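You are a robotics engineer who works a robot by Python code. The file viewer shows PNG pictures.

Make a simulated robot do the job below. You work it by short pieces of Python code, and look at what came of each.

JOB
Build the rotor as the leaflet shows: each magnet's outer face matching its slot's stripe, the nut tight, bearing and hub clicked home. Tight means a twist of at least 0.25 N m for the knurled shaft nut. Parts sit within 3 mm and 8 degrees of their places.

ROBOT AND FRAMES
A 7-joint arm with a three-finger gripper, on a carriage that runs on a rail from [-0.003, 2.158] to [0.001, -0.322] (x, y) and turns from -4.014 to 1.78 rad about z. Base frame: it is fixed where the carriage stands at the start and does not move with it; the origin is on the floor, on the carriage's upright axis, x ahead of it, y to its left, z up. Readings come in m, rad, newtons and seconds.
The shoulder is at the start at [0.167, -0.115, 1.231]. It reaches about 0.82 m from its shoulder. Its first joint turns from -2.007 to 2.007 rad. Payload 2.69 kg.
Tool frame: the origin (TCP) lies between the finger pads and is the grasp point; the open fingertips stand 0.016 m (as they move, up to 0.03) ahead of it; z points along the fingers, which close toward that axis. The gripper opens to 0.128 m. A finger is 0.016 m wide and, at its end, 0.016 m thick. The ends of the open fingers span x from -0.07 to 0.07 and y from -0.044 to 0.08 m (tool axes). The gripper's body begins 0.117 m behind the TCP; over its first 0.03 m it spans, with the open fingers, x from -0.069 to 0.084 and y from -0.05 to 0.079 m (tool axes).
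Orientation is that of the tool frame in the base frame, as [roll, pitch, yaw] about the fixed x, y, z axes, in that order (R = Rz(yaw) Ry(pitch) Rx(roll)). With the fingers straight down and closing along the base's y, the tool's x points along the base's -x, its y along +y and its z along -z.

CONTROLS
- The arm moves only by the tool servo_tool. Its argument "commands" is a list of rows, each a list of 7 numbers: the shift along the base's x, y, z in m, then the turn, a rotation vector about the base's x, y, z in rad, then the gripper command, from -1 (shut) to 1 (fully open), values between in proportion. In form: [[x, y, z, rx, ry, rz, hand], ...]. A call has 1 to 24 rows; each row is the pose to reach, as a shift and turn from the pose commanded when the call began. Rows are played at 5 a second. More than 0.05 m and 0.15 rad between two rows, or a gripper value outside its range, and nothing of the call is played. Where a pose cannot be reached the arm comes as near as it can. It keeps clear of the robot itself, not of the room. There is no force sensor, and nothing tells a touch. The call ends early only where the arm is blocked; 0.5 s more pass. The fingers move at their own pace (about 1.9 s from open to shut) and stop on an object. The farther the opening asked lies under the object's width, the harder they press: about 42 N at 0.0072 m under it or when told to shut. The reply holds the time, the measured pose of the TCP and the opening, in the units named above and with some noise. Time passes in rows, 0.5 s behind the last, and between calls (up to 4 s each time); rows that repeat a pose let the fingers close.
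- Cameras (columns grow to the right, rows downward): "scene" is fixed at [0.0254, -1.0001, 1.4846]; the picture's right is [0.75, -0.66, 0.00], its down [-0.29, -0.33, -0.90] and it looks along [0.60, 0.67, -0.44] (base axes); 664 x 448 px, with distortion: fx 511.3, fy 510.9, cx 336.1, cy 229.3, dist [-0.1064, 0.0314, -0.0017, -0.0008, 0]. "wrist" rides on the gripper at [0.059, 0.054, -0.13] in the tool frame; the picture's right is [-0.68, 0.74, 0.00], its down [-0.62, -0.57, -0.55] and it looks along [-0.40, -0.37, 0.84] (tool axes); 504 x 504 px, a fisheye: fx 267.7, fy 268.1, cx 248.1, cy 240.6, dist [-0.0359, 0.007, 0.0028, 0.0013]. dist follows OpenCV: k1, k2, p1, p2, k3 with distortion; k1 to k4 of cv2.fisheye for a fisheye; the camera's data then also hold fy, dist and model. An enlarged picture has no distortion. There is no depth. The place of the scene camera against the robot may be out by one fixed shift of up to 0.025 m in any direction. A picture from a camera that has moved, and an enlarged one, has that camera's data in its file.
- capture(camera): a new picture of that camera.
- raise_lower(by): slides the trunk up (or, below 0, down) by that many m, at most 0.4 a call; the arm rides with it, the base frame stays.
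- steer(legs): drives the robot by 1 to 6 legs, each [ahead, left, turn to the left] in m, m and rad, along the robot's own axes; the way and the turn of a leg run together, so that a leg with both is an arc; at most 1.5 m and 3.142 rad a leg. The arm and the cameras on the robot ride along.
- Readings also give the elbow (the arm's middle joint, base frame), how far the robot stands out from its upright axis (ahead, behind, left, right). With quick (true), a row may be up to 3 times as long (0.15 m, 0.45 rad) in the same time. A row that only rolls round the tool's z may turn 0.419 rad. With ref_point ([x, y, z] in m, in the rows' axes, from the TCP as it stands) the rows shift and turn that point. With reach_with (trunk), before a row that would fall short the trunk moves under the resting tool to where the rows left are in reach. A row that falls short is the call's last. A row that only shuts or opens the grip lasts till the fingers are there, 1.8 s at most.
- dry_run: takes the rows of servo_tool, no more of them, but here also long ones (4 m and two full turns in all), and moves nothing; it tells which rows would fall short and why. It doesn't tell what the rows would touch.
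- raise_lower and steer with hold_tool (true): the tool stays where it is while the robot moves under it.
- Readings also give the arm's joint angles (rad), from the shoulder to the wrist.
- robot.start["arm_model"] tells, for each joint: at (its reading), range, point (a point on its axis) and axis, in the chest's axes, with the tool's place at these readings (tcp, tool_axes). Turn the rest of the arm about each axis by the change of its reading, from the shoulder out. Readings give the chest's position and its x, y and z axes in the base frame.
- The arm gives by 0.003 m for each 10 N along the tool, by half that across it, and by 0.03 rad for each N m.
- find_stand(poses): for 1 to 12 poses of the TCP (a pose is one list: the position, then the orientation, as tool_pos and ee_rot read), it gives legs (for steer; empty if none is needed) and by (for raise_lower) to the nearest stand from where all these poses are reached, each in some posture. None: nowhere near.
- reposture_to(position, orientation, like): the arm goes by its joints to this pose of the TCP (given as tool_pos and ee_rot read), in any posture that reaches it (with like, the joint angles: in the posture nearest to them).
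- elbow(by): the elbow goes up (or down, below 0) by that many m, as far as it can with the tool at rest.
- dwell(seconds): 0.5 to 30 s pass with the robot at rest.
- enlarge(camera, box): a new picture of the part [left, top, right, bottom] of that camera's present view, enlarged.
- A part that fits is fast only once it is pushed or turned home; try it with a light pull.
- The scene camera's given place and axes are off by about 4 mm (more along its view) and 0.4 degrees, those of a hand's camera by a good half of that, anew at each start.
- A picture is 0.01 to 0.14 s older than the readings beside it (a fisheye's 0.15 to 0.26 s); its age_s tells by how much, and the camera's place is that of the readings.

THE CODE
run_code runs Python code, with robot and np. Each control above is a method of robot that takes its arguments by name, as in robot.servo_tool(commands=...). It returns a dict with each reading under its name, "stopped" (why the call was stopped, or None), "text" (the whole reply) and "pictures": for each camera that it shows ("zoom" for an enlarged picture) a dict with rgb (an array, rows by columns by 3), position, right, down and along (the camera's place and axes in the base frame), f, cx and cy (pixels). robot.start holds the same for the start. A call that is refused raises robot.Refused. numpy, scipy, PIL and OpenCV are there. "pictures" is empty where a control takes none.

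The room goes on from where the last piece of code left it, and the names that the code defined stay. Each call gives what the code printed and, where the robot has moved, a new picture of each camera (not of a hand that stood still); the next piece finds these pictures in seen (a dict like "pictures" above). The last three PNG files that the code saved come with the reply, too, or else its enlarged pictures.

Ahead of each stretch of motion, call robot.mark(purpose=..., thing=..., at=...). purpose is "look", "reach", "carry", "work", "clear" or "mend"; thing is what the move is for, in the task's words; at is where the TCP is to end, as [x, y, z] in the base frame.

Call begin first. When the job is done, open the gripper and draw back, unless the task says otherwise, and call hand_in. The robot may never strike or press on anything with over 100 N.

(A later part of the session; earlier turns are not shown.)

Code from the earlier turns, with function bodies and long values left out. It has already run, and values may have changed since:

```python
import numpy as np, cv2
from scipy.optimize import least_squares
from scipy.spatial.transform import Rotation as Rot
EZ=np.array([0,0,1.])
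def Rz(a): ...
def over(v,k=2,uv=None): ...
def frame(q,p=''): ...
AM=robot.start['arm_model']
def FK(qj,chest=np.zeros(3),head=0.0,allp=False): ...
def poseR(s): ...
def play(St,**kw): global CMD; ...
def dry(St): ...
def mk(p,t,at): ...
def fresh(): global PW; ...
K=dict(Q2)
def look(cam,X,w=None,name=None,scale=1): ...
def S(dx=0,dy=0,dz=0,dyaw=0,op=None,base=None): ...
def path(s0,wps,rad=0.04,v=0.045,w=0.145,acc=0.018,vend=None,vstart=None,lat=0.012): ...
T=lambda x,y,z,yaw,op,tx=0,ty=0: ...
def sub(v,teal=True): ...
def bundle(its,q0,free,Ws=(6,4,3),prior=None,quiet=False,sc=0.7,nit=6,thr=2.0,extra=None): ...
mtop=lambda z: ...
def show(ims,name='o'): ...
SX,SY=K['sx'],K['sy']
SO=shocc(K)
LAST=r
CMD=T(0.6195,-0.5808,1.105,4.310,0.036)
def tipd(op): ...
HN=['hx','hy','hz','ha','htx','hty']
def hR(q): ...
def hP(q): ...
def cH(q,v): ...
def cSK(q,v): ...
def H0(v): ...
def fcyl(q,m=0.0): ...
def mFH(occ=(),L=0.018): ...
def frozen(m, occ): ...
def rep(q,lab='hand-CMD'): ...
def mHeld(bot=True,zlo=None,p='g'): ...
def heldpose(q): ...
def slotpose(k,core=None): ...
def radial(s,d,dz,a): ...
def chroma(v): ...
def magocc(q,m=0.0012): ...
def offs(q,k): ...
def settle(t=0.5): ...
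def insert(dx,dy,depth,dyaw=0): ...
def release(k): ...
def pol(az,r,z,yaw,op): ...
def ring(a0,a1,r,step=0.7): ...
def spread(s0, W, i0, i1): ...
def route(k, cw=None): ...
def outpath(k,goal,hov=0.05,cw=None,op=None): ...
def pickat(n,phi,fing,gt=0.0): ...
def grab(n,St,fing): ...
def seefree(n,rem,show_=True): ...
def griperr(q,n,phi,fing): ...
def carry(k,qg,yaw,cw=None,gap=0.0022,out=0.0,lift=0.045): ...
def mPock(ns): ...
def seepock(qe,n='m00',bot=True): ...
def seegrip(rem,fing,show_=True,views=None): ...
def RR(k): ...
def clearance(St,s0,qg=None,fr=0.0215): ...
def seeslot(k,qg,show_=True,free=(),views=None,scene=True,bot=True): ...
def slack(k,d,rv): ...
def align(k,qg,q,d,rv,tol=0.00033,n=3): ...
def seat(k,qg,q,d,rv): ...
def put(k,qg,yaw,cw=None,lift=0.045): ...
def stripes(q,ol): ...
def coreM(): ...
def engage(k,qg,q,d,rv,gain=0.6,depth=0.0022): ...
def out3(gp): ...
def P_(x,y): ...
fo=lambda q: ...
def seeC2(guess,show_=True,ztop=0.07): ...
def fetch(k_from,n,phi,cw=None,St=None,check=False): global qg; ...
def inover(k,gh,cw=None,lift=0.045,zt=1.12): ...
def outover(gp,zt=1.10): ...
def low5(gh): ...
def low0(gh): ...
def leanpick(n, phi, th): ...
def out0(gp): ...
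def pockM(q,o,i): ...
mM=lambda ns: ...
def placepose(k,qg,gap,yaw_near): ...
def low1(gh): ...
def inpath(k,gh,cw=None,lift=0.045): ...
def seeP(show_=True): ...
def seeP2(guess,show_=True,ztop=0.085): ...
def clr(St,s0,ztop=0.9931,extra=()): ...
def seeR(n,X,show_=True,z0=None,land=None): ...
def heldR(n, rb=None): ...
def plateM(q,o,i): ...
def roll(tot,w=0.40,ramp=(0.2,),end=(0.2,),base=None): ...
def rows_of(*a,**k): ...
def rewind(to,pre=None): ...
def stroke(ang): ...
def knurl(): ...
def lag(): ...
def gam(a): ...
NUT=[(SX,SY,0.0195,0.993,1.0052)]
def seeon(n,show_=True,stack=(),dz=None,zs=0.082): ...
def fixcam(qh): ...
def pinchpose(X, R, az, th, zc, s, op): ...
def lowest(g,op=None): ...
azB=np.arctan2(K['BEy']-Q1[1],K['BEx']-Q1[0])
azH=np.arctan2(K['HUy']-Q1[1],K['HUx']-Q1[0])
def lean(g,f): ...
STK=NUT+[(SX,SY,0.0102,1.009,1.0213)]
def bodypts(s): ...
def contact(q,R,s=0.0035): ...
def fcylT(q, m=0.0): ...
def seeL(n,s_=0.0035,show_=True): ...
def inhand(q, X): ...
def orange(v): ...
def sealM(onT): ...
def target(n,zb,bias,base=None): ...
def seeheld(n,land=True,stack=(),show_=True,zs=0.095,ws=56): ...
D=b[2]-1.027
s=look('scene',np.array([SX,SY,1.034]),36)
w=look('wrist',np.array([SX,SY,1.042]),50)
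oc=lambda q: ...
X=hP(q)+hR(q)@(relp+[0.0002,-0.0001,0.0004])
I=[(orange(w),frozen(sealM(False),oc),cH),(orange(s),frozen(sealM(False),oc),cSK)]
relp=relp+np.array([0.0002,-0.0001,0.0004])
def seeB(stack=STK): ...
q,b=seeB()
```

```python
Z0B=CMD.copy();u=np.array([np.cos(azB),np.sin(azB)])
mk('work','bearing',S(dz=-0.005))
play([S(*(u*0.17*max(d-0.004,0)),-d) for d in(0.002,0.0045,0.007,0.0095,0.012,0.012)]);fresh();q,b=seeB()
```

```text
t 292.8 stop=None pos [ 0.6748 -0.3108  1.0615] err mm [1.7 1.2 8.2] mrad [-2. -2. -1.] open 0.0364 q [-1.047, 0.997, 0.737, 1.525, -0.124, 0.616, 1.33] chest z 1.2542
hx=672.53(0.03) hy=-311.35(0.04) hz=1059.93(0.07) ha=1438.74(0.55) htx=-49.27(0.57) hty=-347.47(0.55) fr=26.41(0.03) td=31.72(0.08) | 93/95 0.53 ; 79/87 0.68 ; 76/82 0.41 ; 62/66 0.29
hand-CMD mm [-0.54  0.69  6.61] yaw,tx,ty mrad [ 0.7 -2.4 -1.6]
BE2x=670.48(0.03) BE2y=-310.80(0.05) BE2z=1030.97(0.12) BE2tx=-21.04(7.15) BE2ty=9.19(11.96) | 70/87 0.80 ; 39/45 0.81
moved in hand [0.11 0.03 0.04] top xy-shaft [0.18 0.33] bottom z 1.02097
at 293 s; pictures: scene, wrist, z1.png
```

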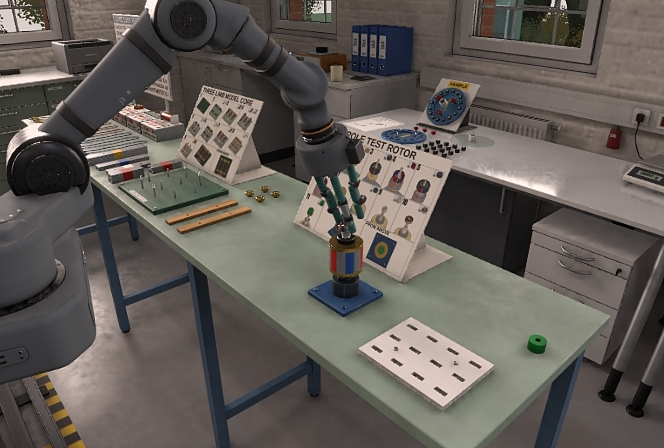

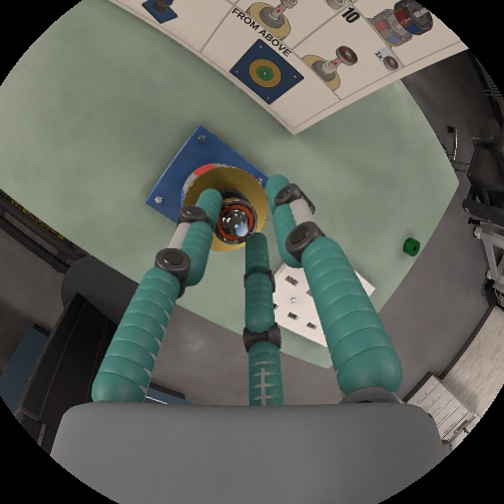

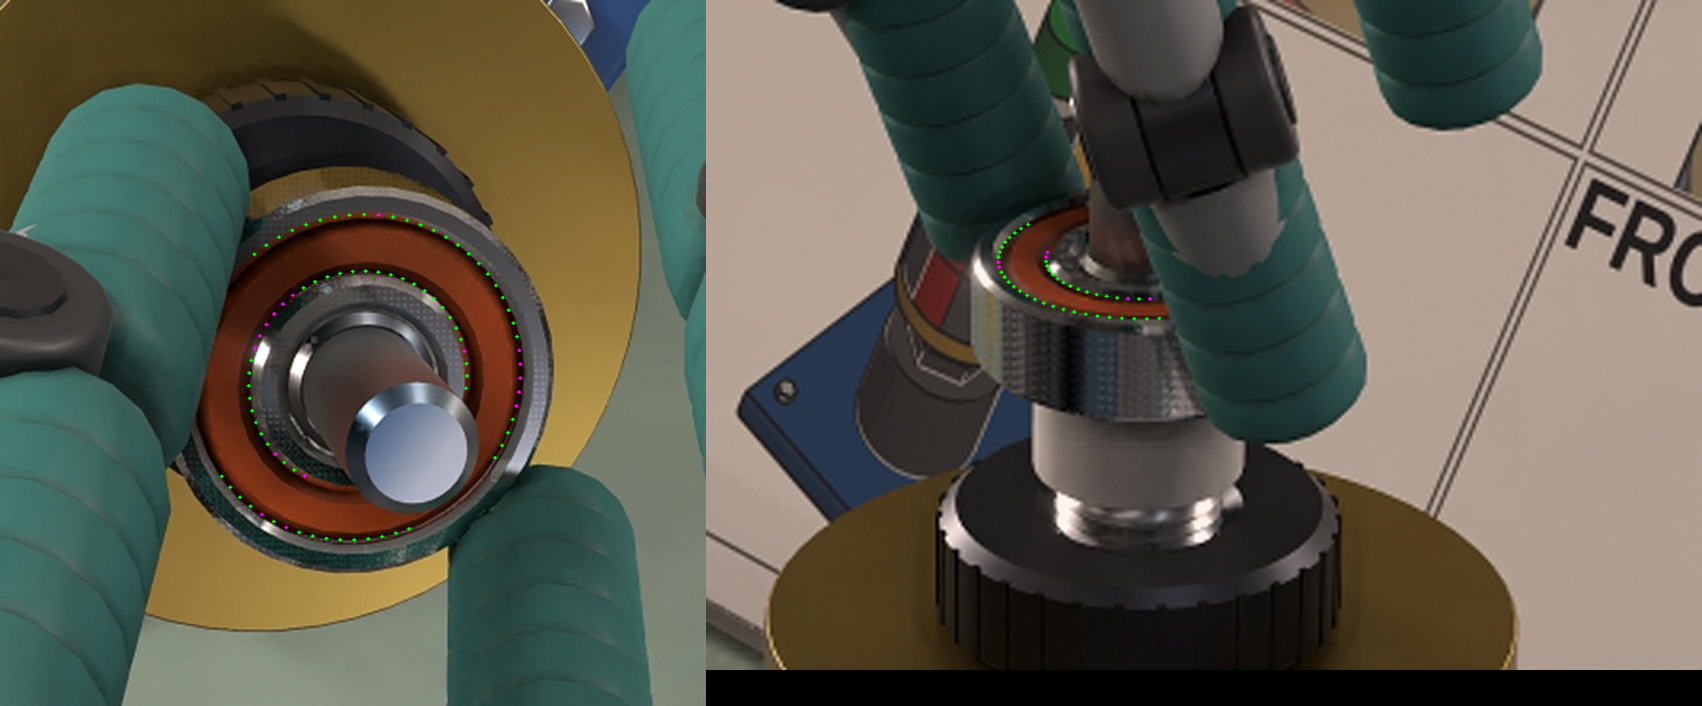

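```python
zb0=b[2];e=u*0.17*0.008
play([S(*(-e*f),0.0088*f) for f in(0.4,0.75,1,1)]);fresh();q,b=seeB();print('rose mm',(b[2]-zb0)*1e3)
```

```text
t 293.7 stop=None pos [ 0.6749 -0.3109  1.0615] err mm [ 3.2  1.  -0.6] mrad [-0.  1.  0.] open 0.0364 q [-1.049, 0.998, 0.728, 1.534, -0.124, 0.618, 1.328] chest z 1.2548
hx=672.64(0.03) hy=-311.38(0.04) hz=1059.95(0.07) ha=1438.67(0.55) htx=-47.75(0.57) hty=-344.26(0.54) fr=26.41(0.03) td=31.74(0.08) | 93/95 0.57 ; 78/87 0.59 ; 77/82 0.30 ; 61/66 0.39
hand-CMD mm [ 0.92  0.49 -2.17] yaw,tx,ty mrad [ 0.6 -0.8  1.6]
BE2x=670.48(0.03) BE2y=-310.79(0.05) BE2z=1030.94(0.12) BE2tx=-21.11(7.09) BE2ty=14.18(11.97) | 70/87 0.80 ; 40/45 0.76
moved in hand [ 0.1  -0.01  0.1 ] top xy-shaft [0.17 0.34] bottom z 1.02094
rose mm -0.031219313558317197
at 294 s; pictures: scene, wrist, z1.png
```

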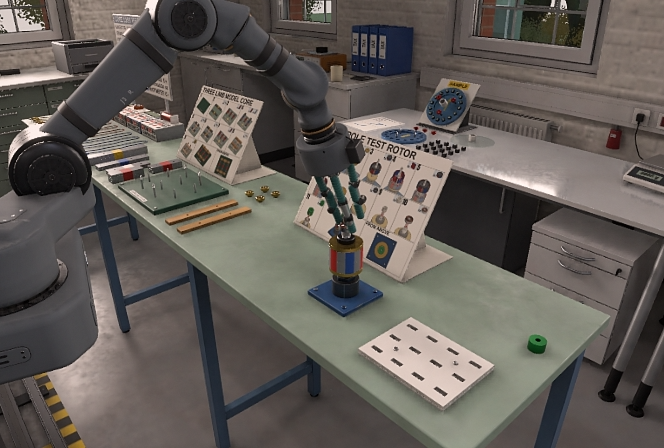

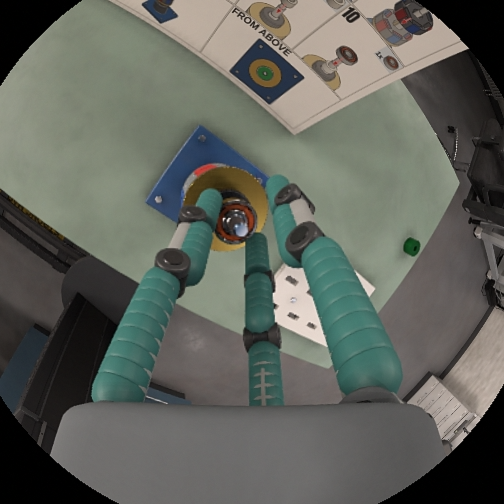

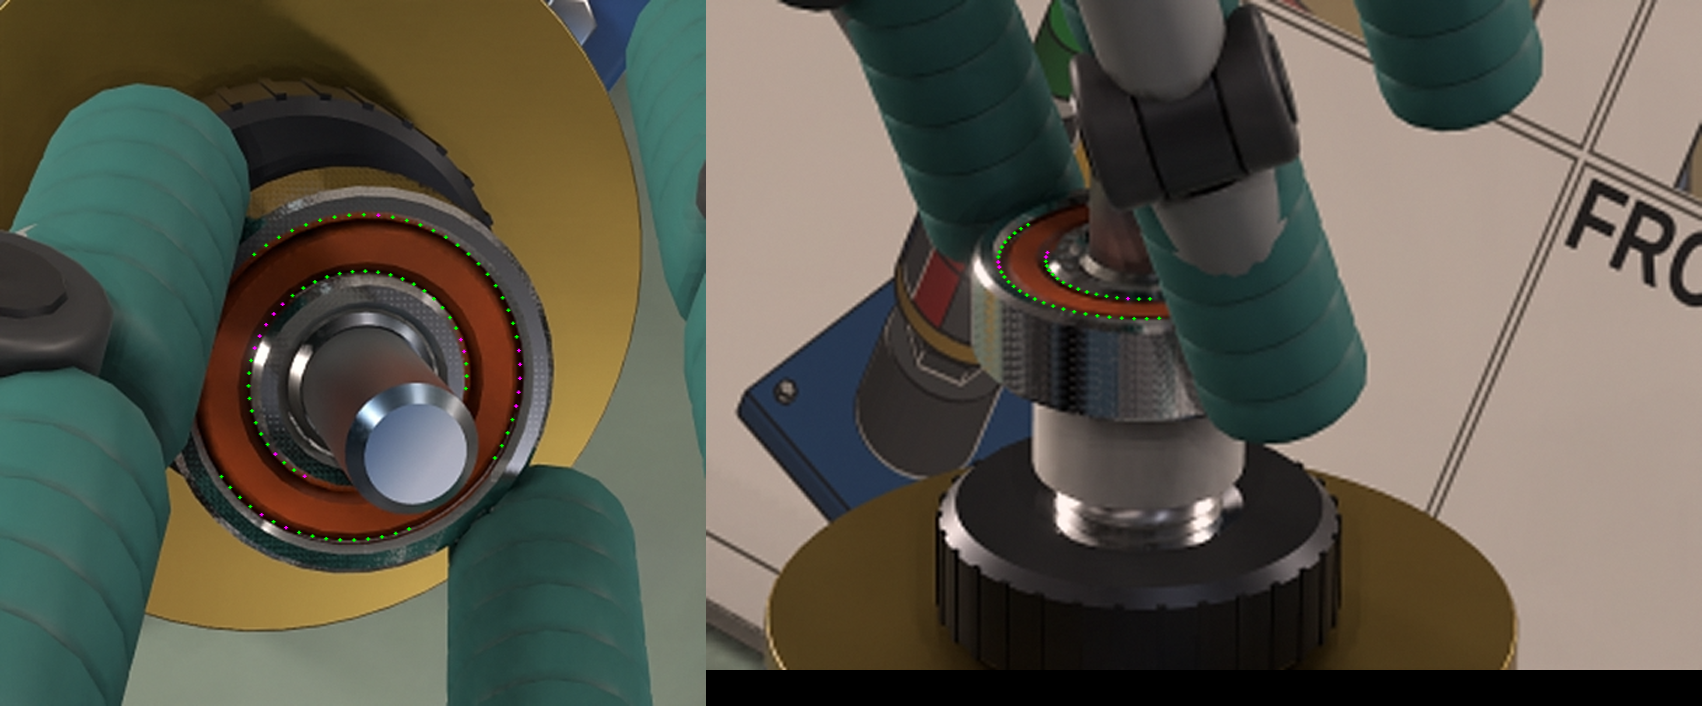

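```python
play([S(dz=0.0013)]*2);fresh();q,b=seeB();print('rose mm',(b[2]-zb0)*1e3)
```

```text
t 294.2 stop=None pos [ 0.675  -0.3109  1.0615] err mm [ 3.3  1.  -1.9] mrad [0. 2. 0.] open 0.0364 q [-1.047, 0.998, 0.726, 1.534, -0.124, 0.621, 1.326] chest z 1.2549
hx=672.67(0.03) hy=-311.40(0.04) hz=1059.91(0.07) ha=1439.48(0.55) htx=-47.14(0.57) hty=-343.84(0.54) fr=26.40(0.03) td=31.73(0.08) | 93/95 0.49 ; 77/86 0.63 ; 77/81 0.25 ; 62/67 0.42
hand-CMD mm [ 0.94  0.46 -3.51] yaw,tx,ty mrad [ 1.4 -0.2  2.1]
BE2x=670.47(0.03) BE2y=-310.79(0.05) BE2z=1030.97(0.12) BE2tx=-20.85(7.04) BE2ty=11.64(12.05) | 71/88 0.74 ; 39/45 0.77
moved in hand [ 0.12 -0.01  0.03] top xy-shaft [0.17 0.34] bottom z 1.02097
rose mm -8.702033738039461e-05
at 294 s; pictures: scene, wrist, z1.png
```

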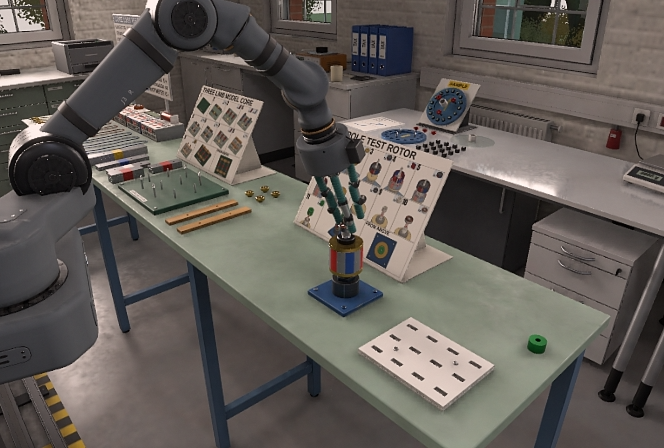

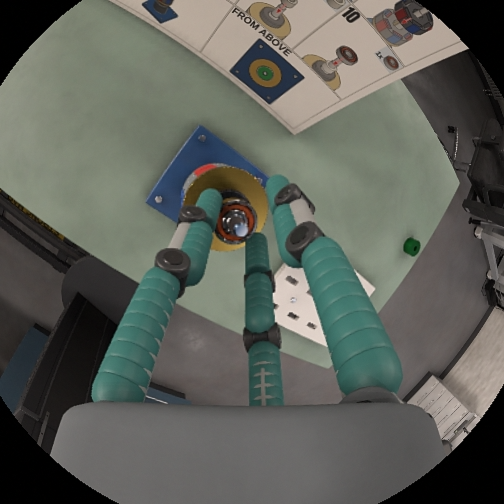

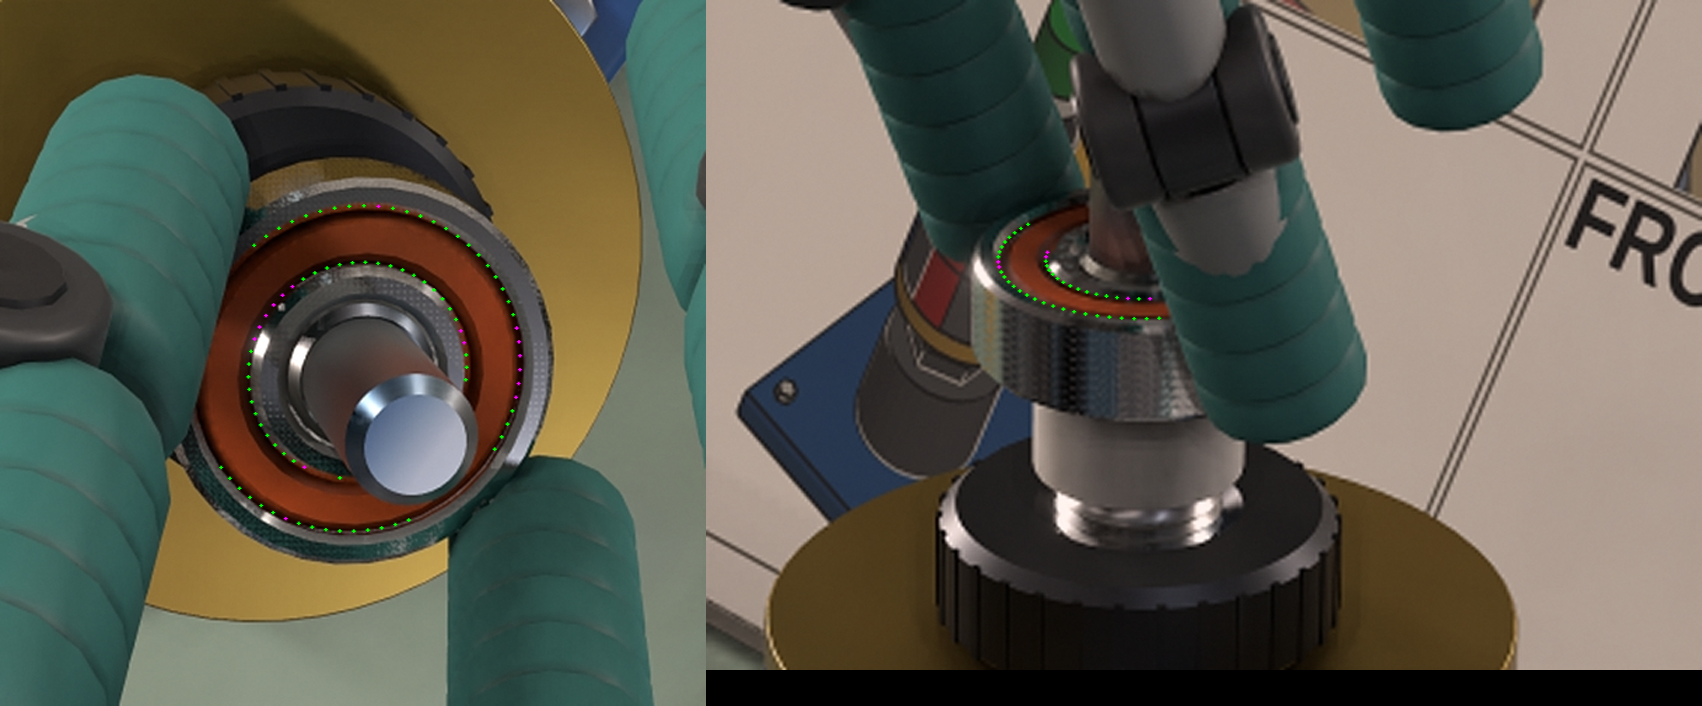

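```python
STK=NUT+[(SX,SY,0.0102,1.009,1.0213),(SX,SY,0.0162,1.021,1.0312)]
def clrT(St,s0,extra):
    L=np.vstack([s0,St]);tt=np.linspace(0,len(L)-1,len(L)*6);P=np.stack([np.interp(tt,np.arange(len(L)),L[:,j]) for j in range(7)],1);out=[]
    for s in P:
        q=dict(K,**dict(zip(HN,s[:6])),fr=s[6]/2+0.008,td=tipd(s[6]));c1=1
        for (x,y,r,z0,z1) in fcylT(q,0):
            for (X,Y,R,Z0,Z1) in SO+list(extra)+[(SX,SY,0.036,0.92,0.9931)]: c1=min(c1,max(z0-Z1,Z0-z1,np.hypot(x-X,y-Y)-r-R))
        out.append(c1)
    return (np.array(out).reshape(-1,6).min(1)*1e3).round(1)
thH=np.radians(40)
gH=pinchpose([K['HUx'],K['HUy'],K['tz']],K['HUR']-0.0005,azH,thH,0.0128,0.0055,0.051);gH[:3]-=[-0.0008,-0.0005,0.0002]
s1=S(op=0.051)
W=[S(dz=0.045,base=s1),T(0.71,-0.44,1.10,0,0.051),S(-0.012,0.006,0.055,base=gH),gH.copy()]
W[1][3:6]=CMD[3:6]+(gH[3:6]-CMD[3:6])*0.5
St=path(s1,W,rad=[0.018,0.06,0.03],vstart=(0.014,0.008),vend=(0.011,0.02),tail=0.0008,lat=0.02)
print(np.round(St,3),dry(St),clrT(St,s1,STK),(lowest(gH)-K['tz'])*1e3)
def IK(g,q0,chest=None,w1=0.02):
    chest=np.array(LAST['chest position']) if chest is None else chest;Rg=poseR(g);lo,hi=np.array(AM['range']).T
    def f(x):
        P,R=FK(x,chest,-0.2395);return np.r_[(P-g[:3]),0.3*Rot.from_matrix(R@Rg.T).as_rotvec(),1e-4*(x-q0)]
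    r=least_squares(f,np.clip(q0,lo+1e-3,hi-1e-3),bounds=(lo,hi));return r.x,np.linalg.norm(r.fun[:6])
qj=np.array(LAST['joint angles'])
for x in St: qj,er=IK(x,qj)
print(qj.round(2),er)
for az in(azH,azH-0.3,azH-0.6):
    g=pinchpose([SX,SY,1.031],K['HUR'],az,thH,0.0128,0.0055,0.04);q1=qj.copy()
    for f in np.linspace(0,1,12): q1,er=IK(St[-1]*(1-f)+g*f,q1)
    print(round(az,2),q1.round(2),round(er,5))
```

```text
[[ 0.672 -0.312  1.073  1.438 -0.047 -0.346  0.051]
 [ 0.672 -0.312  1.095  1.438 -0.047 -0.346  0.051]
 [ 0.675 -0.322  1.107  1.426 -0.056 -0.357  0.051]
 [ 0.682 -0.347  1.106  1.396 -0.081 -0.385  0.051]
 [ 0.694 -0.387  1.103  1.348 -0.12  -0.43   0.051]
 [ 0.707 -0.428  1.096  1.304 -0.157 -0.471  0.051]
 [ 0.721 -0.468  1.082  1.269 -0.186 -0.504  0.051]
 [ 0.734 -0.504  1.061  1.245 -0.206 -0.527  0.051]
 [ 0.748 -0.54   1.04   1.222 -0.224 -0.548  0.051]
 [ 0.762 -0.576  1.018  1.199 -0.243 -0.569  0.051]
 [ 0.775 -0.612  0.997  1.177 -0.261 -0.59   0.051]
 [ 0.789 -0.648  0.975  1.154 -0.28  -0.611  0.051]
 [ 0.8   -0.676  0.953  1.137 -0.294 -0.627  0.051]
 [ 0.808 -0.686  0.928  1.132 -0.298 -0.631  0.051]
 [ 0.811 -0.688  0.914  1.132 -0.298 -0.631  0.051]
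 [ 0.813 -0.689  0.905  1.132 -0.298 -0.631  0.051]
 [ 0.814 -0.689  0.901  1.132 -0.298 -0.631  0.051]
 [ 0.814 -0.689  0.899  1.132 -0.298 -0.631  0.051]] every row is in reach [  4.4   5.2  12.6  18.9  18.5  28.4  51.3  74.1  92.1 115.9 145.8 180.1 214.6 245.7 266.  273.7 275.5 276.8 277.3] [34.5009  2.1627  2.239 ]
[-0.03  0.31  1.64  0.47  0.04  0.4   1.28] 1.7834741901862575e-08
-0.44 [-1.12  0.94  0.61  1.99  1.18 -0.31  0.86] 0.0
-0.74 [-1.94  1.72  1.08  0.95 -0.94  0.8   2.56] 0.0
-1.04 [-1.74  1.45  1.15  0.81 -1.07  1.14  2.72] 0.0
at 294 s; pictures: scene, wrist
```

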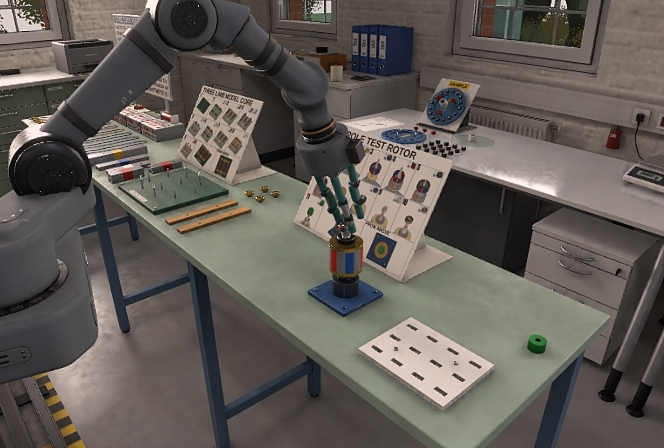

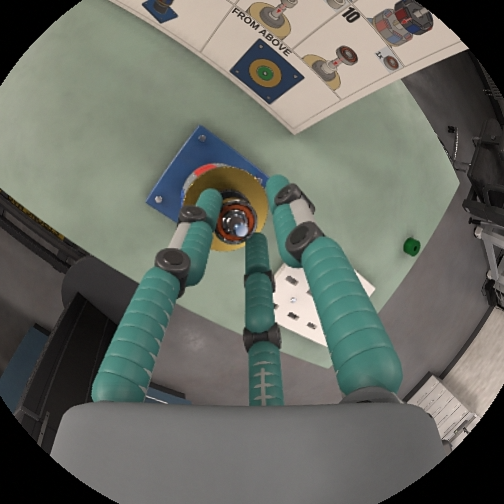

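```python
thH=np.radians(41)
gH=pinchpose([K['HUx'],K['HUy'],K['tz']],K['HUR']-0.0005,azH,thH,0.0132,0.0055,0.051);gH[:3]-=[-0.0008,-0.0005,0.0002]
W=[S(dz=0.045,base=s1),T(0.715,-0.45,1.095,0,0.051),S(-0.012,0.006,0.055,base=gH),gH.copy()]
W[1][3:6]=CMD[3:6]+(gH[3:6]-CMD[3:6])*np.array([0.5,0.3,0.1])
St=path(s1,W,rad=[0.018,0.06,0.03],vstart=(0.014,0.008),vend=(0.011,0.02),tail=0.0008,lat=0.02)
print(len(St),dry(St),clrT(St,s1,STK)[:6],(lowest(gH)-K['tz'])*1e3)
qj=np.array(LAST['joint angles'])
for x in St: qj,er=IK(x,qj);print(qj.round(2),round(er,4))
```

```text
18 every row is in reach [ 4.4  5.2 12.7 18.8 17.1 27. ] [35.4908  2.4849  2.5628]
[-1.05  1.    0.7   1.54 -0.13  0.64  1.31] 0.0
[-1.05  1.01  0.66  1.5  -0.15  0.73  1.29] 0.0
[-1.03  1.    0.65  1.48 -0.17  0.77  1.28] 0.0
[-0.99  0.99  0.67  1.45 -0.17  0.77  1.27] 0.0
[-0.92  0.98  0.71  1.39 -0.17  0.78  1.26] 0.0
[-0.85  0.96  0.77  1.32 -0.16  0.77  1.25] 0.0
[-0.79  0.95  0.83  1.26 -0.14  0.73  1.24] 0.0
[-0.74  0.95  0.91  1.21 -0.09  0.65  1.22] 0.0
[-0.69  0.95  1.    1.14 -0.03  0.56  1.19] 0.0
[-0.63  0.93  1.1   1.06  0.04  0.49  1.15] 0.0
[-0.56  0.88  1.2   0.95  0.12  0.44  1.1 ] 0.0
[-0.45  0.8   1.32  0.83  0.19  0.4   1.06] 0.0
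[-0.34  0.69  1.43  0.7   0.22  0.38  1.06] 0.0
[-0.23  0.56  1.53  0.6   0.19  0.36  1.11] 0.0
[-0.17  0.48  1.57  0.56  0.16  0.36  1.15] 0.0
[-0.12  0.42  1.61  0.51  0.13  0.36  1.2 ] 0.0
[-0.09  0.38  1.62  0.5   0.11  0.36  1.22] 0.0
[-0.08  0.37  1.63  0.5   0.1   0.36  1.23] 0.0
at 294 s; pictures: scene, wrist
```

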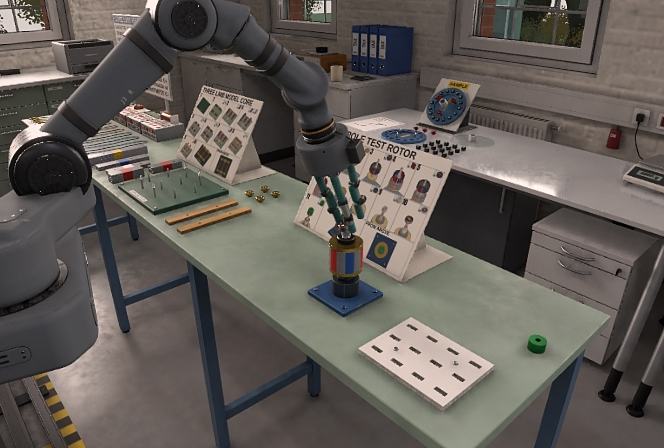

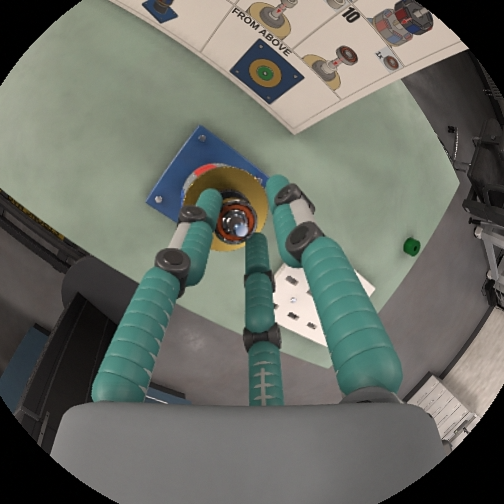

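```python
mk('clear','bearing',s1);play([s1])
mk('reach','green hub',gH);play(St);settle()
q,c=seeL('HU',0.0055)
s=look('scene',np.array([SX,SY,1.02]),56);show(s.rgb,'z2')
```

```text
t 295.1 stop=None pos [ 0.6732 -0.3112  1.064 ] err mm [1.5 0.7 0.6] mrad [0. 2. 0.] open 0.0512 q [-1.045, 0.995, 0.721, 1.531, -0.129, 0.632, 1.326] chest z 1.2551
t 299.2 stop=None pos [ 0.8162 -0.6893  0.8996] err mm [ 2.5 -0.4  0.1] mrad [ 2.  0. -1.] open 0.0512 q [-0.07, 0.354, 1.628, 0.478, 0.077, 0.379, 1.25] chest z 1.2521
t 299.7 stop=None pos [ 0.8162 -0.6891  0.8998] err mm [ 2.5 -0.2  0.3] mrad [ 2.  0. -1.] open 0.0512 q [-0.072, 0.356, 1.628, 0.48, 0.077, 0.379, 1.25] chest z 1.2521
hx=812.58(0.14) hy=-688.29(0.08) hz=898.96(0.12) ha=1131.15(0.57) htx=-303.75(0.59) hty=-646.59(0.59) HUx=819.17(0.13) HUy=-692.11(0.11) fr=33.88(0.03) td=31.71(0.08) | 112/115 0.13 ; 26/26 0.63 ; 78/79 0.36 ; 86/91 0.36
hand-CMD mm [-1.12  0.64 -0.54] yaw,tx,ty mrad [-1.   1.5  0.6]
tips above table [35.16  1.87  1.86] pinch line - part: out,left,up [-1.15  0.68 12.26]
at 300 s; pictures: scene, wrist, z1.png, z2.png
```

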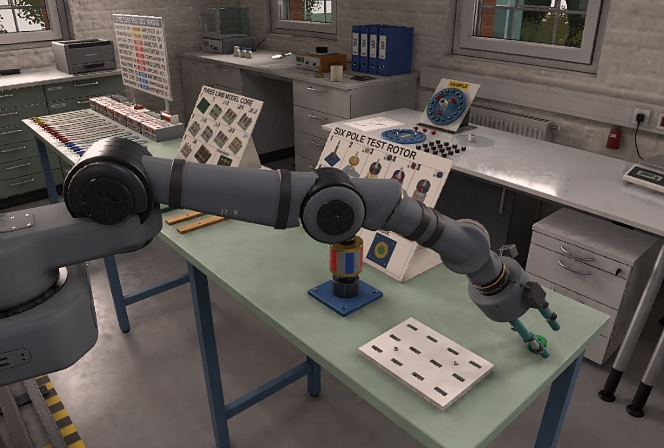

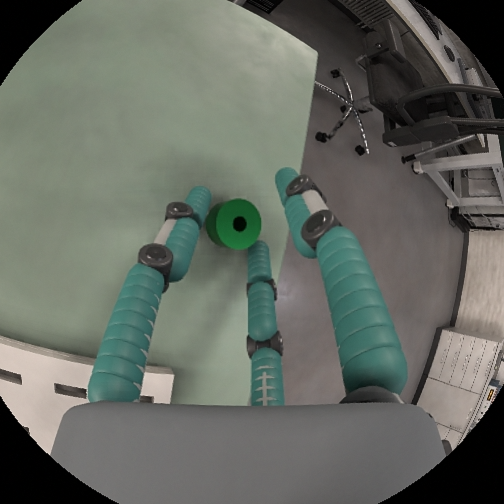

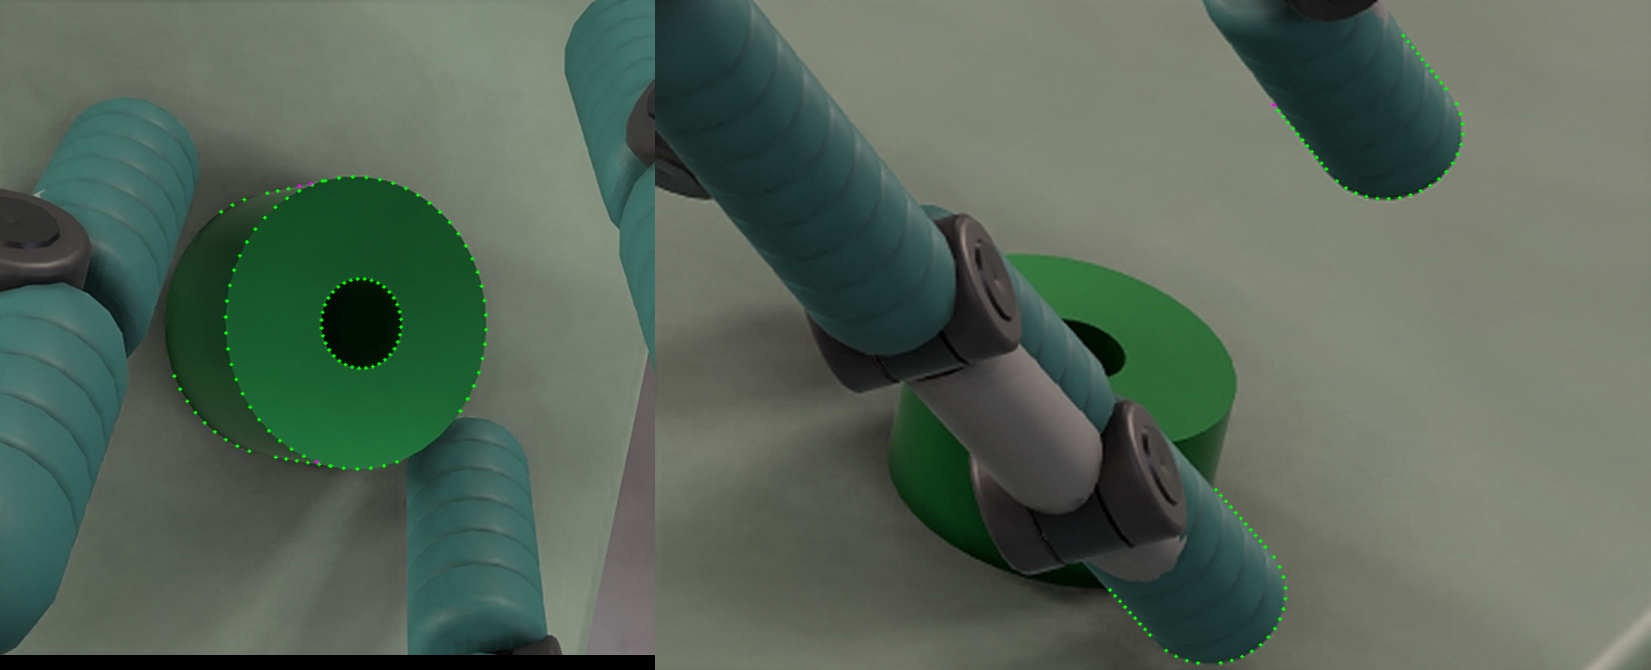

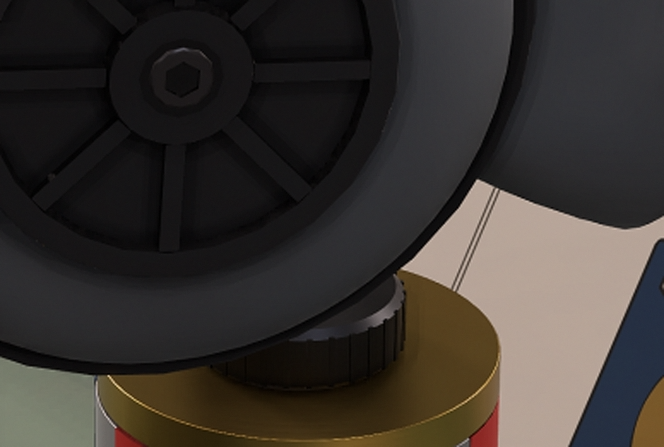

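```python
K['HUx'],K['HUy']=q['HUx'],q['HUy']
dv=Rz(azH)@[0.0016,-0.0005,0.0007]
St=np.array([S(*dv),S(*dv),S(*dv,op=0.0345)]);print(dry(St))
play(St);fresh();q,c=seeL('HU',0.0055);print(LAST['opening'],q['fr'])
```

```text
every row is in reach
t 305.2 stop=None pos [ 0.8148 -0.6897  0.9012] err mm [-0.1  0.4  1. ] mrad [ 4.  3. -3.] open 0.0395 q [-0.056, 0.337, 1.632, 0.466, 0.061, 0.389, 1.262] chest z 1.2521
hx=813.04(0.09) hy=-689.65(0.07) hz=899.51(0.09) ha=1129.03(0.58) htx=-303.21(0.60) hty=-643.60(0.59) HUx=819.27(0.08) HUy=-692.61(0.08) fr=28.00(0.03) td=31.67(0.08) | 87/89 0.16 ; 31/34 0.26 ; 80/82 0.43 ; 87/93 0.68
hand-CMD mm [-1.89  0.42 -0.69] yaw,tx,ty mrad [-3.1  2.   3.6]
tips above table [31.76  4.36  4.32] pinch line - part: out,left,up [-0.55  0.07 12.8 ]
0.0395 0.027999193145173473
at 305 s; pictures: scene, wrist, z1.png
```

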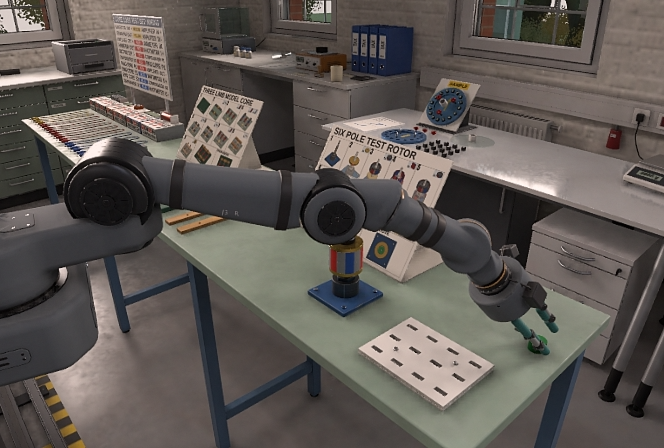

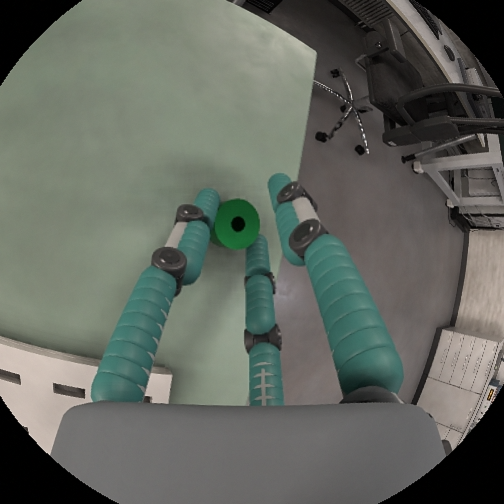

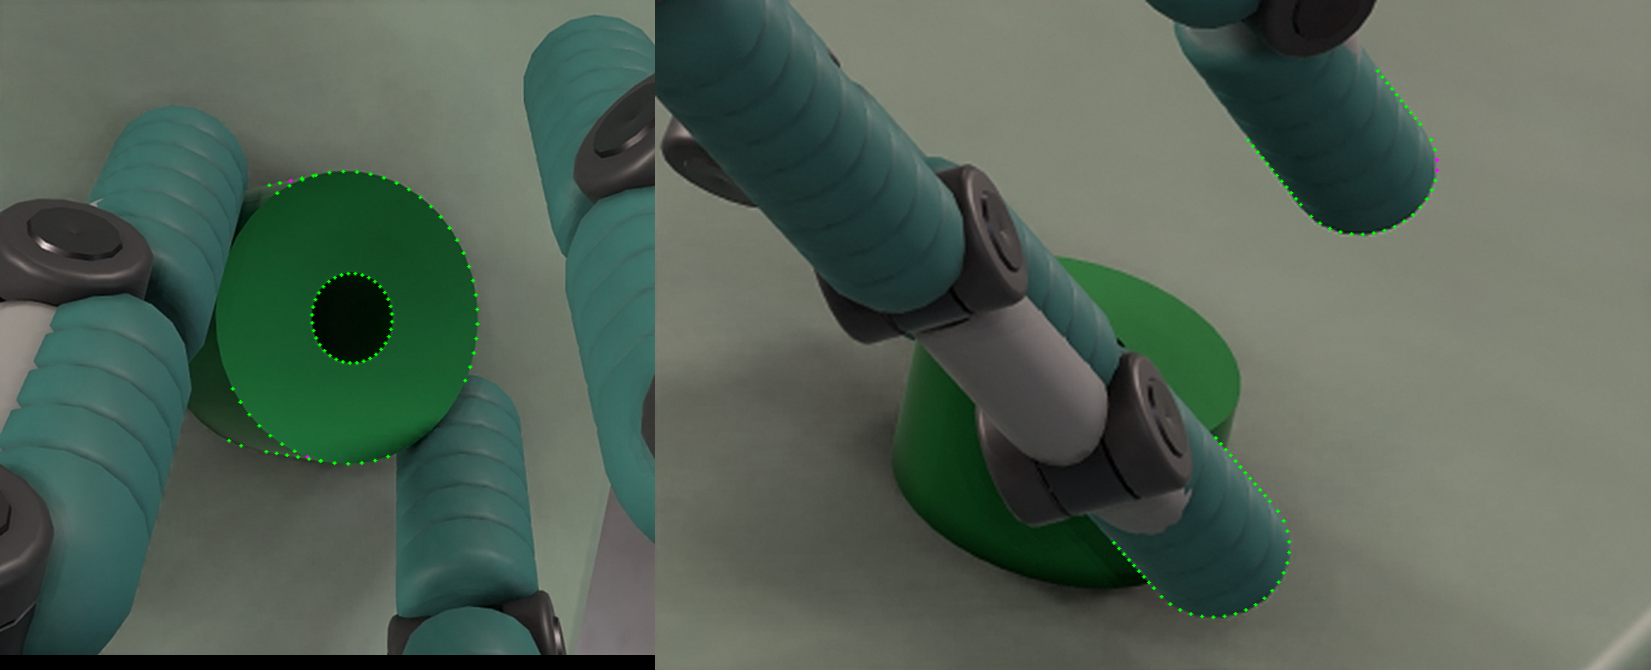

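```python
relp=inhand(q,np.array([q['HUx'],q['HUy'],K['tz']+K['HUh']]));relz=hR(q).T@EZ;print(relp*1e3,relz)
St=np.array([S(-x*0.7,x*0.7,z) for x,z in((0,0.004),(0.004,0.012),(0.014,0.020),(0.022,0.025))]);print(dry(St))
mk('carry','green hub',T(SX,SY,1.075,0,0));play(St);settle();q,b=seeheld('HU',land=False)
```

```text
[-0.037  -9.0989 21.1208] [ 0.001   0.6529 -0.7574]
every row is in reach
t 306.5 stop=None pos [ 0.8008 -0.6744  0.9258] err mm [1.3 0.3 0.6] mrad [ 2.  1. -2.] open 0.0395 q [-0.326, 0.668, 1.52, 0.639, 0.244, 0.333, 1.065] chest z 1.2578
t 307.0 stop=None pos [ 0.8006 -0.6742  0.9258] err mm [1.1 0.5 0.6] mrad [ 3.  3. -3.] open 0.0395 q [-0.325, 0.667, 1.52, 0.639, 0.243, 0.335, 1.068] chest z 1.2578
hx=798.58(0.30) hy=-672.34(0.13) hz=924.71(0.22) ha=1129.00(0.58) htx=-303.32(0.60) hty=-643.47(0.59) HU2x=804.84(0.30) HU2y=-675.28(0.13) HU2z=902.76(0.23) HU2tx=0.64(5.80) HU2ty=1.93(4.02) fr=27.95(0.03) td=31.61(0.09) | 94/94 0.20 ; 42/43 0.10 ; 77/77 0.42 ; 85/93 0.66
hand-CMD mm [-0.94  2.33 -0.49] yaw,tx,ty mrad [-3.2  1.9  3.8]
moved in hand mm [0.04 0.   0.02] tilt mrad 0.6 1.9 bottom xy-shaft [ 134.5  -364.13] top xy-shaft [ 134.53 -364.15] bottom z 0.88279
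at 307 s; pictures: scene, wrist, z1.png
```

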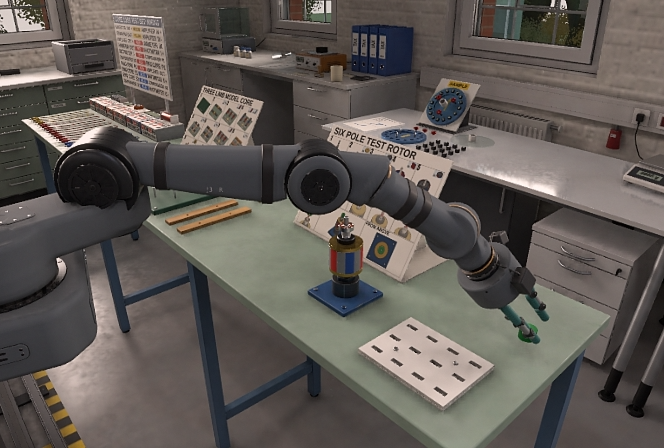

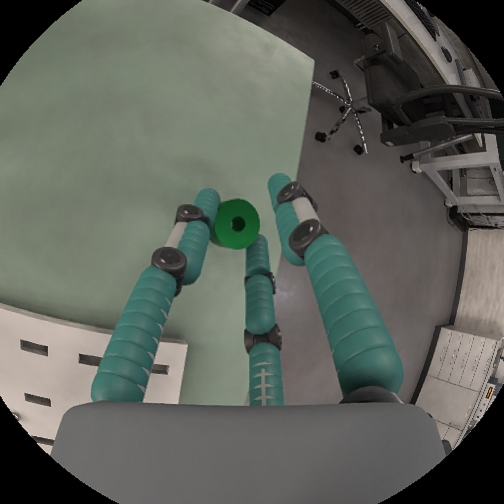

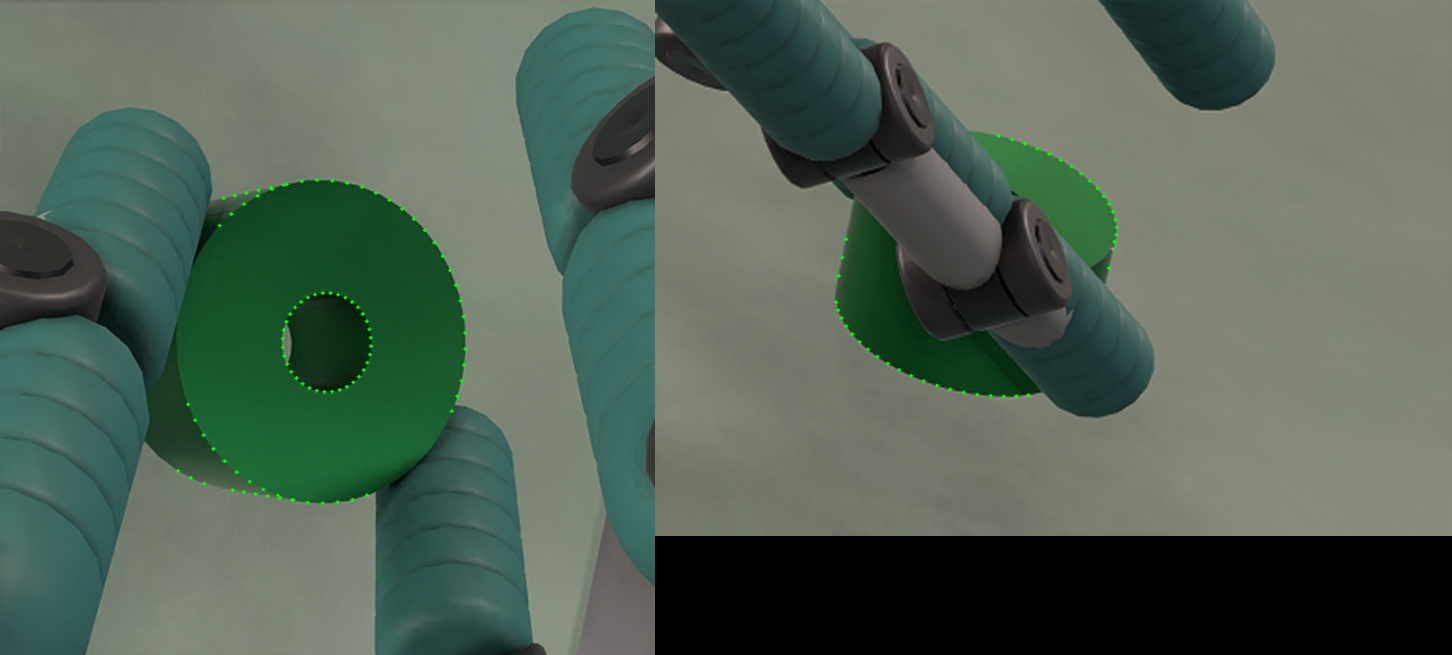

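```python
def turned(g,da):
    h=g.copy();h[3]+=da;h[4:6]=(Rz(da)@[g[4],g[5],0])[:2];return h
def at(g,X):  # hand pose that puts the part's top centre at X
    h=g.copy();h[:3]=np.array(X)-poseR(g)@relp;return h
def hubpath(da,bias=np.array([0.0003,0.0,-0.0002])):
    g=at(turned(CMD,da),np.array([SX,SY,1.0535+0.02])-bias);X0=CMD[:3]+poseR(CMD)@relp
    W=[at(turned(CMD,da*0.55),[0.735,-0.49,1.085]),at(turned(CMD,da*0.92),[SX+0.012,SY-0.045,1.10]),S(dz=0.024,base=g),g]
    return path(CMD,W,rad=[0.07,0.02,0.015],vstart=(0.014,0.004),vend=(0.011,0.012),tail=0.0008,lat=0.016,acc=0.012),g
for da in(0,-0.25,-0.5,-0.75):
    St,g=hubpath(da);qj=np.array(LAST['joint angles']);Q=[]
    for x in St: qj,er=IK(x,qj);Q.append(qj)
    Q=np.array(Q);print(da,len(St),dry(St)[:200],'clr',clrT(St,CMD,STK).min(),'q end',Q[-1].round(2),'min|q6|',np.abs(Q[:,5]).min().round(2),'max step',np.abs(np.diff(Q,axis=0)).max(0).round(2))
r=robot.dry_run(commands=rows_of(CMD,St));print({k:v for k,v in r.items() if k not in('pictures',)})
```

```text
0 17 every row is in reach clr 12.6 q end [-1.86  1.74  0.86  1.35 -0.82  0.37  2.42] min|q6| 0.2 max step [0.18 0.13 0.13 0.17 0.18 0.05 0.2 ]
-0.25 17 every row is in reach clr 12.6 q end [-1.85  1.63  0.94  1.18 -1.    0.68  2.66] min|q6| 0.22 max step [0.15 0.12 0.11 0.14 0.18 0.07 0.2 ]
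-0.5 17 every row is in reach clr 12.6 q end [-1.74  1.46  1.02  1.01 -1.08  0.99  2.76] min|q6| 0.26 max step [0.18 0.15 0.09 0.11 0.2  0.1  0.23]
-0.75 17 every row is in reach clr 12.6 q end [-1.57  1.24  1.12  0.8  -1.14  1.33  2.79] min|q6| 0.28 max step [0.19 0.16 0.07 0.08 0.23 0.14 0.25]
{'stopped': None, 'text': 'every row is in reach', 'every row is in reach': ''}
at 307 s; pictures: scene, wrist
```

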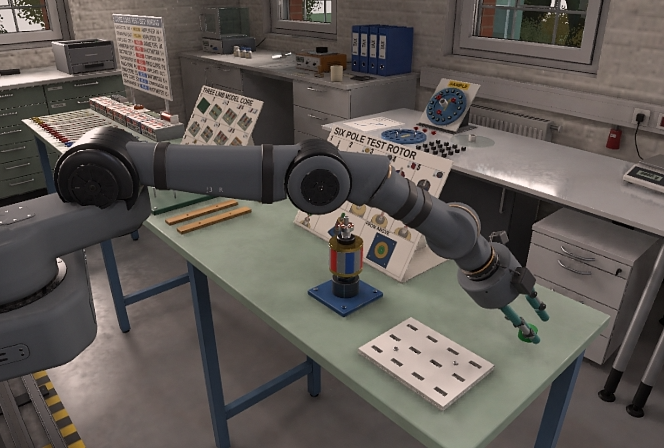

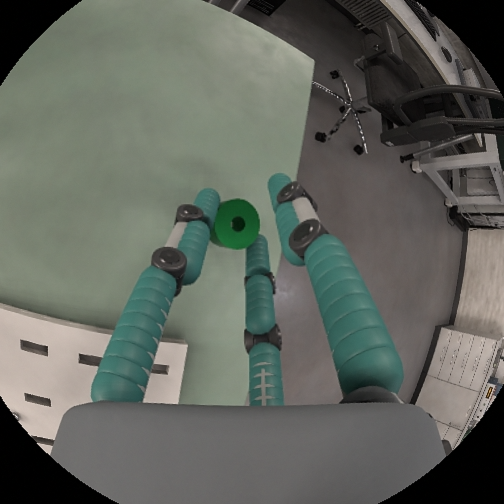

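```python
St,g=hubpath(-0.3);t=dry(St);print(t);assert t.startswith('every')
for x in St:
    c=x[:3]+poseR(x)@relp;print(round(np.hypot(c[0]-SX,c[1]-SY)*1e3,1),round((c[2]-0.02-1.0498)*1e3,1),end=' | ')
play(St);settle();q,b=seeheld('HU',stack=STK,zs=0.106)
```

```text
every row is in reach
385.1 -161.4 | 371.5 -149.0 | 349.8 -129.4 | 320.3 -102.6 | 288.5 -73.9 | 256.7 -45.1 | 224.2 -17.2 | 187.4 4.5 | 146.9 18.2 | 105.2 24.1 | 63.7 28.4 | 31.3 29.4 | 9.8 27.9 | 0.6 18.5 | 0.3 9.1 | 0.3 5.2 | 0.3 3.9 | t 310.7 stop=None pos [ 0.6656 -0.3067  1.0965] err mm [ 0.7 -0.3  0.9] mrad [ 1. -7.  3.] open 0.0395 q [-1.843, 1.62, 0.965, 1.129, -1.011, 0.735, 2.679] chest z 1.2578
t 311.3 stop=None pos [ 0.6656 -0.3065  1.0962] err mm [ 0.7 -0.1  0.6] mrad [ 1. -7.  3.] open 0.0395 q [-1.845, 1.62, 0.965, 1.129, -1.011, 0.735, 2.679] chest z 1.2578
hx=664.28(0.09) hy=-306.26(0.10) hz=1094.81(0.09) ha=834.03(0.57) htx=-480.38(0.59) hty=-535.18(0.57) HU2x=669.50(0.09) HU2y=-310.91(0.10) HU2z=1072.84(0.07) HU2tx=-0.23(4.03) HU2ty=-5.53(3.72) fr=28.03(0.03) td=31.80(0.08) | 88/93 0.23 ; 85/86 0.23 ; 88/97 0.42 ; 80/87 0.64 ; 56/58 0.29 ; 0/0 -1.00 ; 25/26 0.14
hand-CMD mm [-0.6   0.11 -0.8 ] yaw,tx,ty mrad [ 1.9  2.5 -7.1]
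moved in hand mm [ 0.02 -0.11  0.02] tilt mrad -0.2 -5.5 bottom xy-shaft [-0.69  0.22] top xy-shaft [-0.8   0.22] bottom z 1.05287
at 311 s; pictures: scene, wrist, z1.png
```

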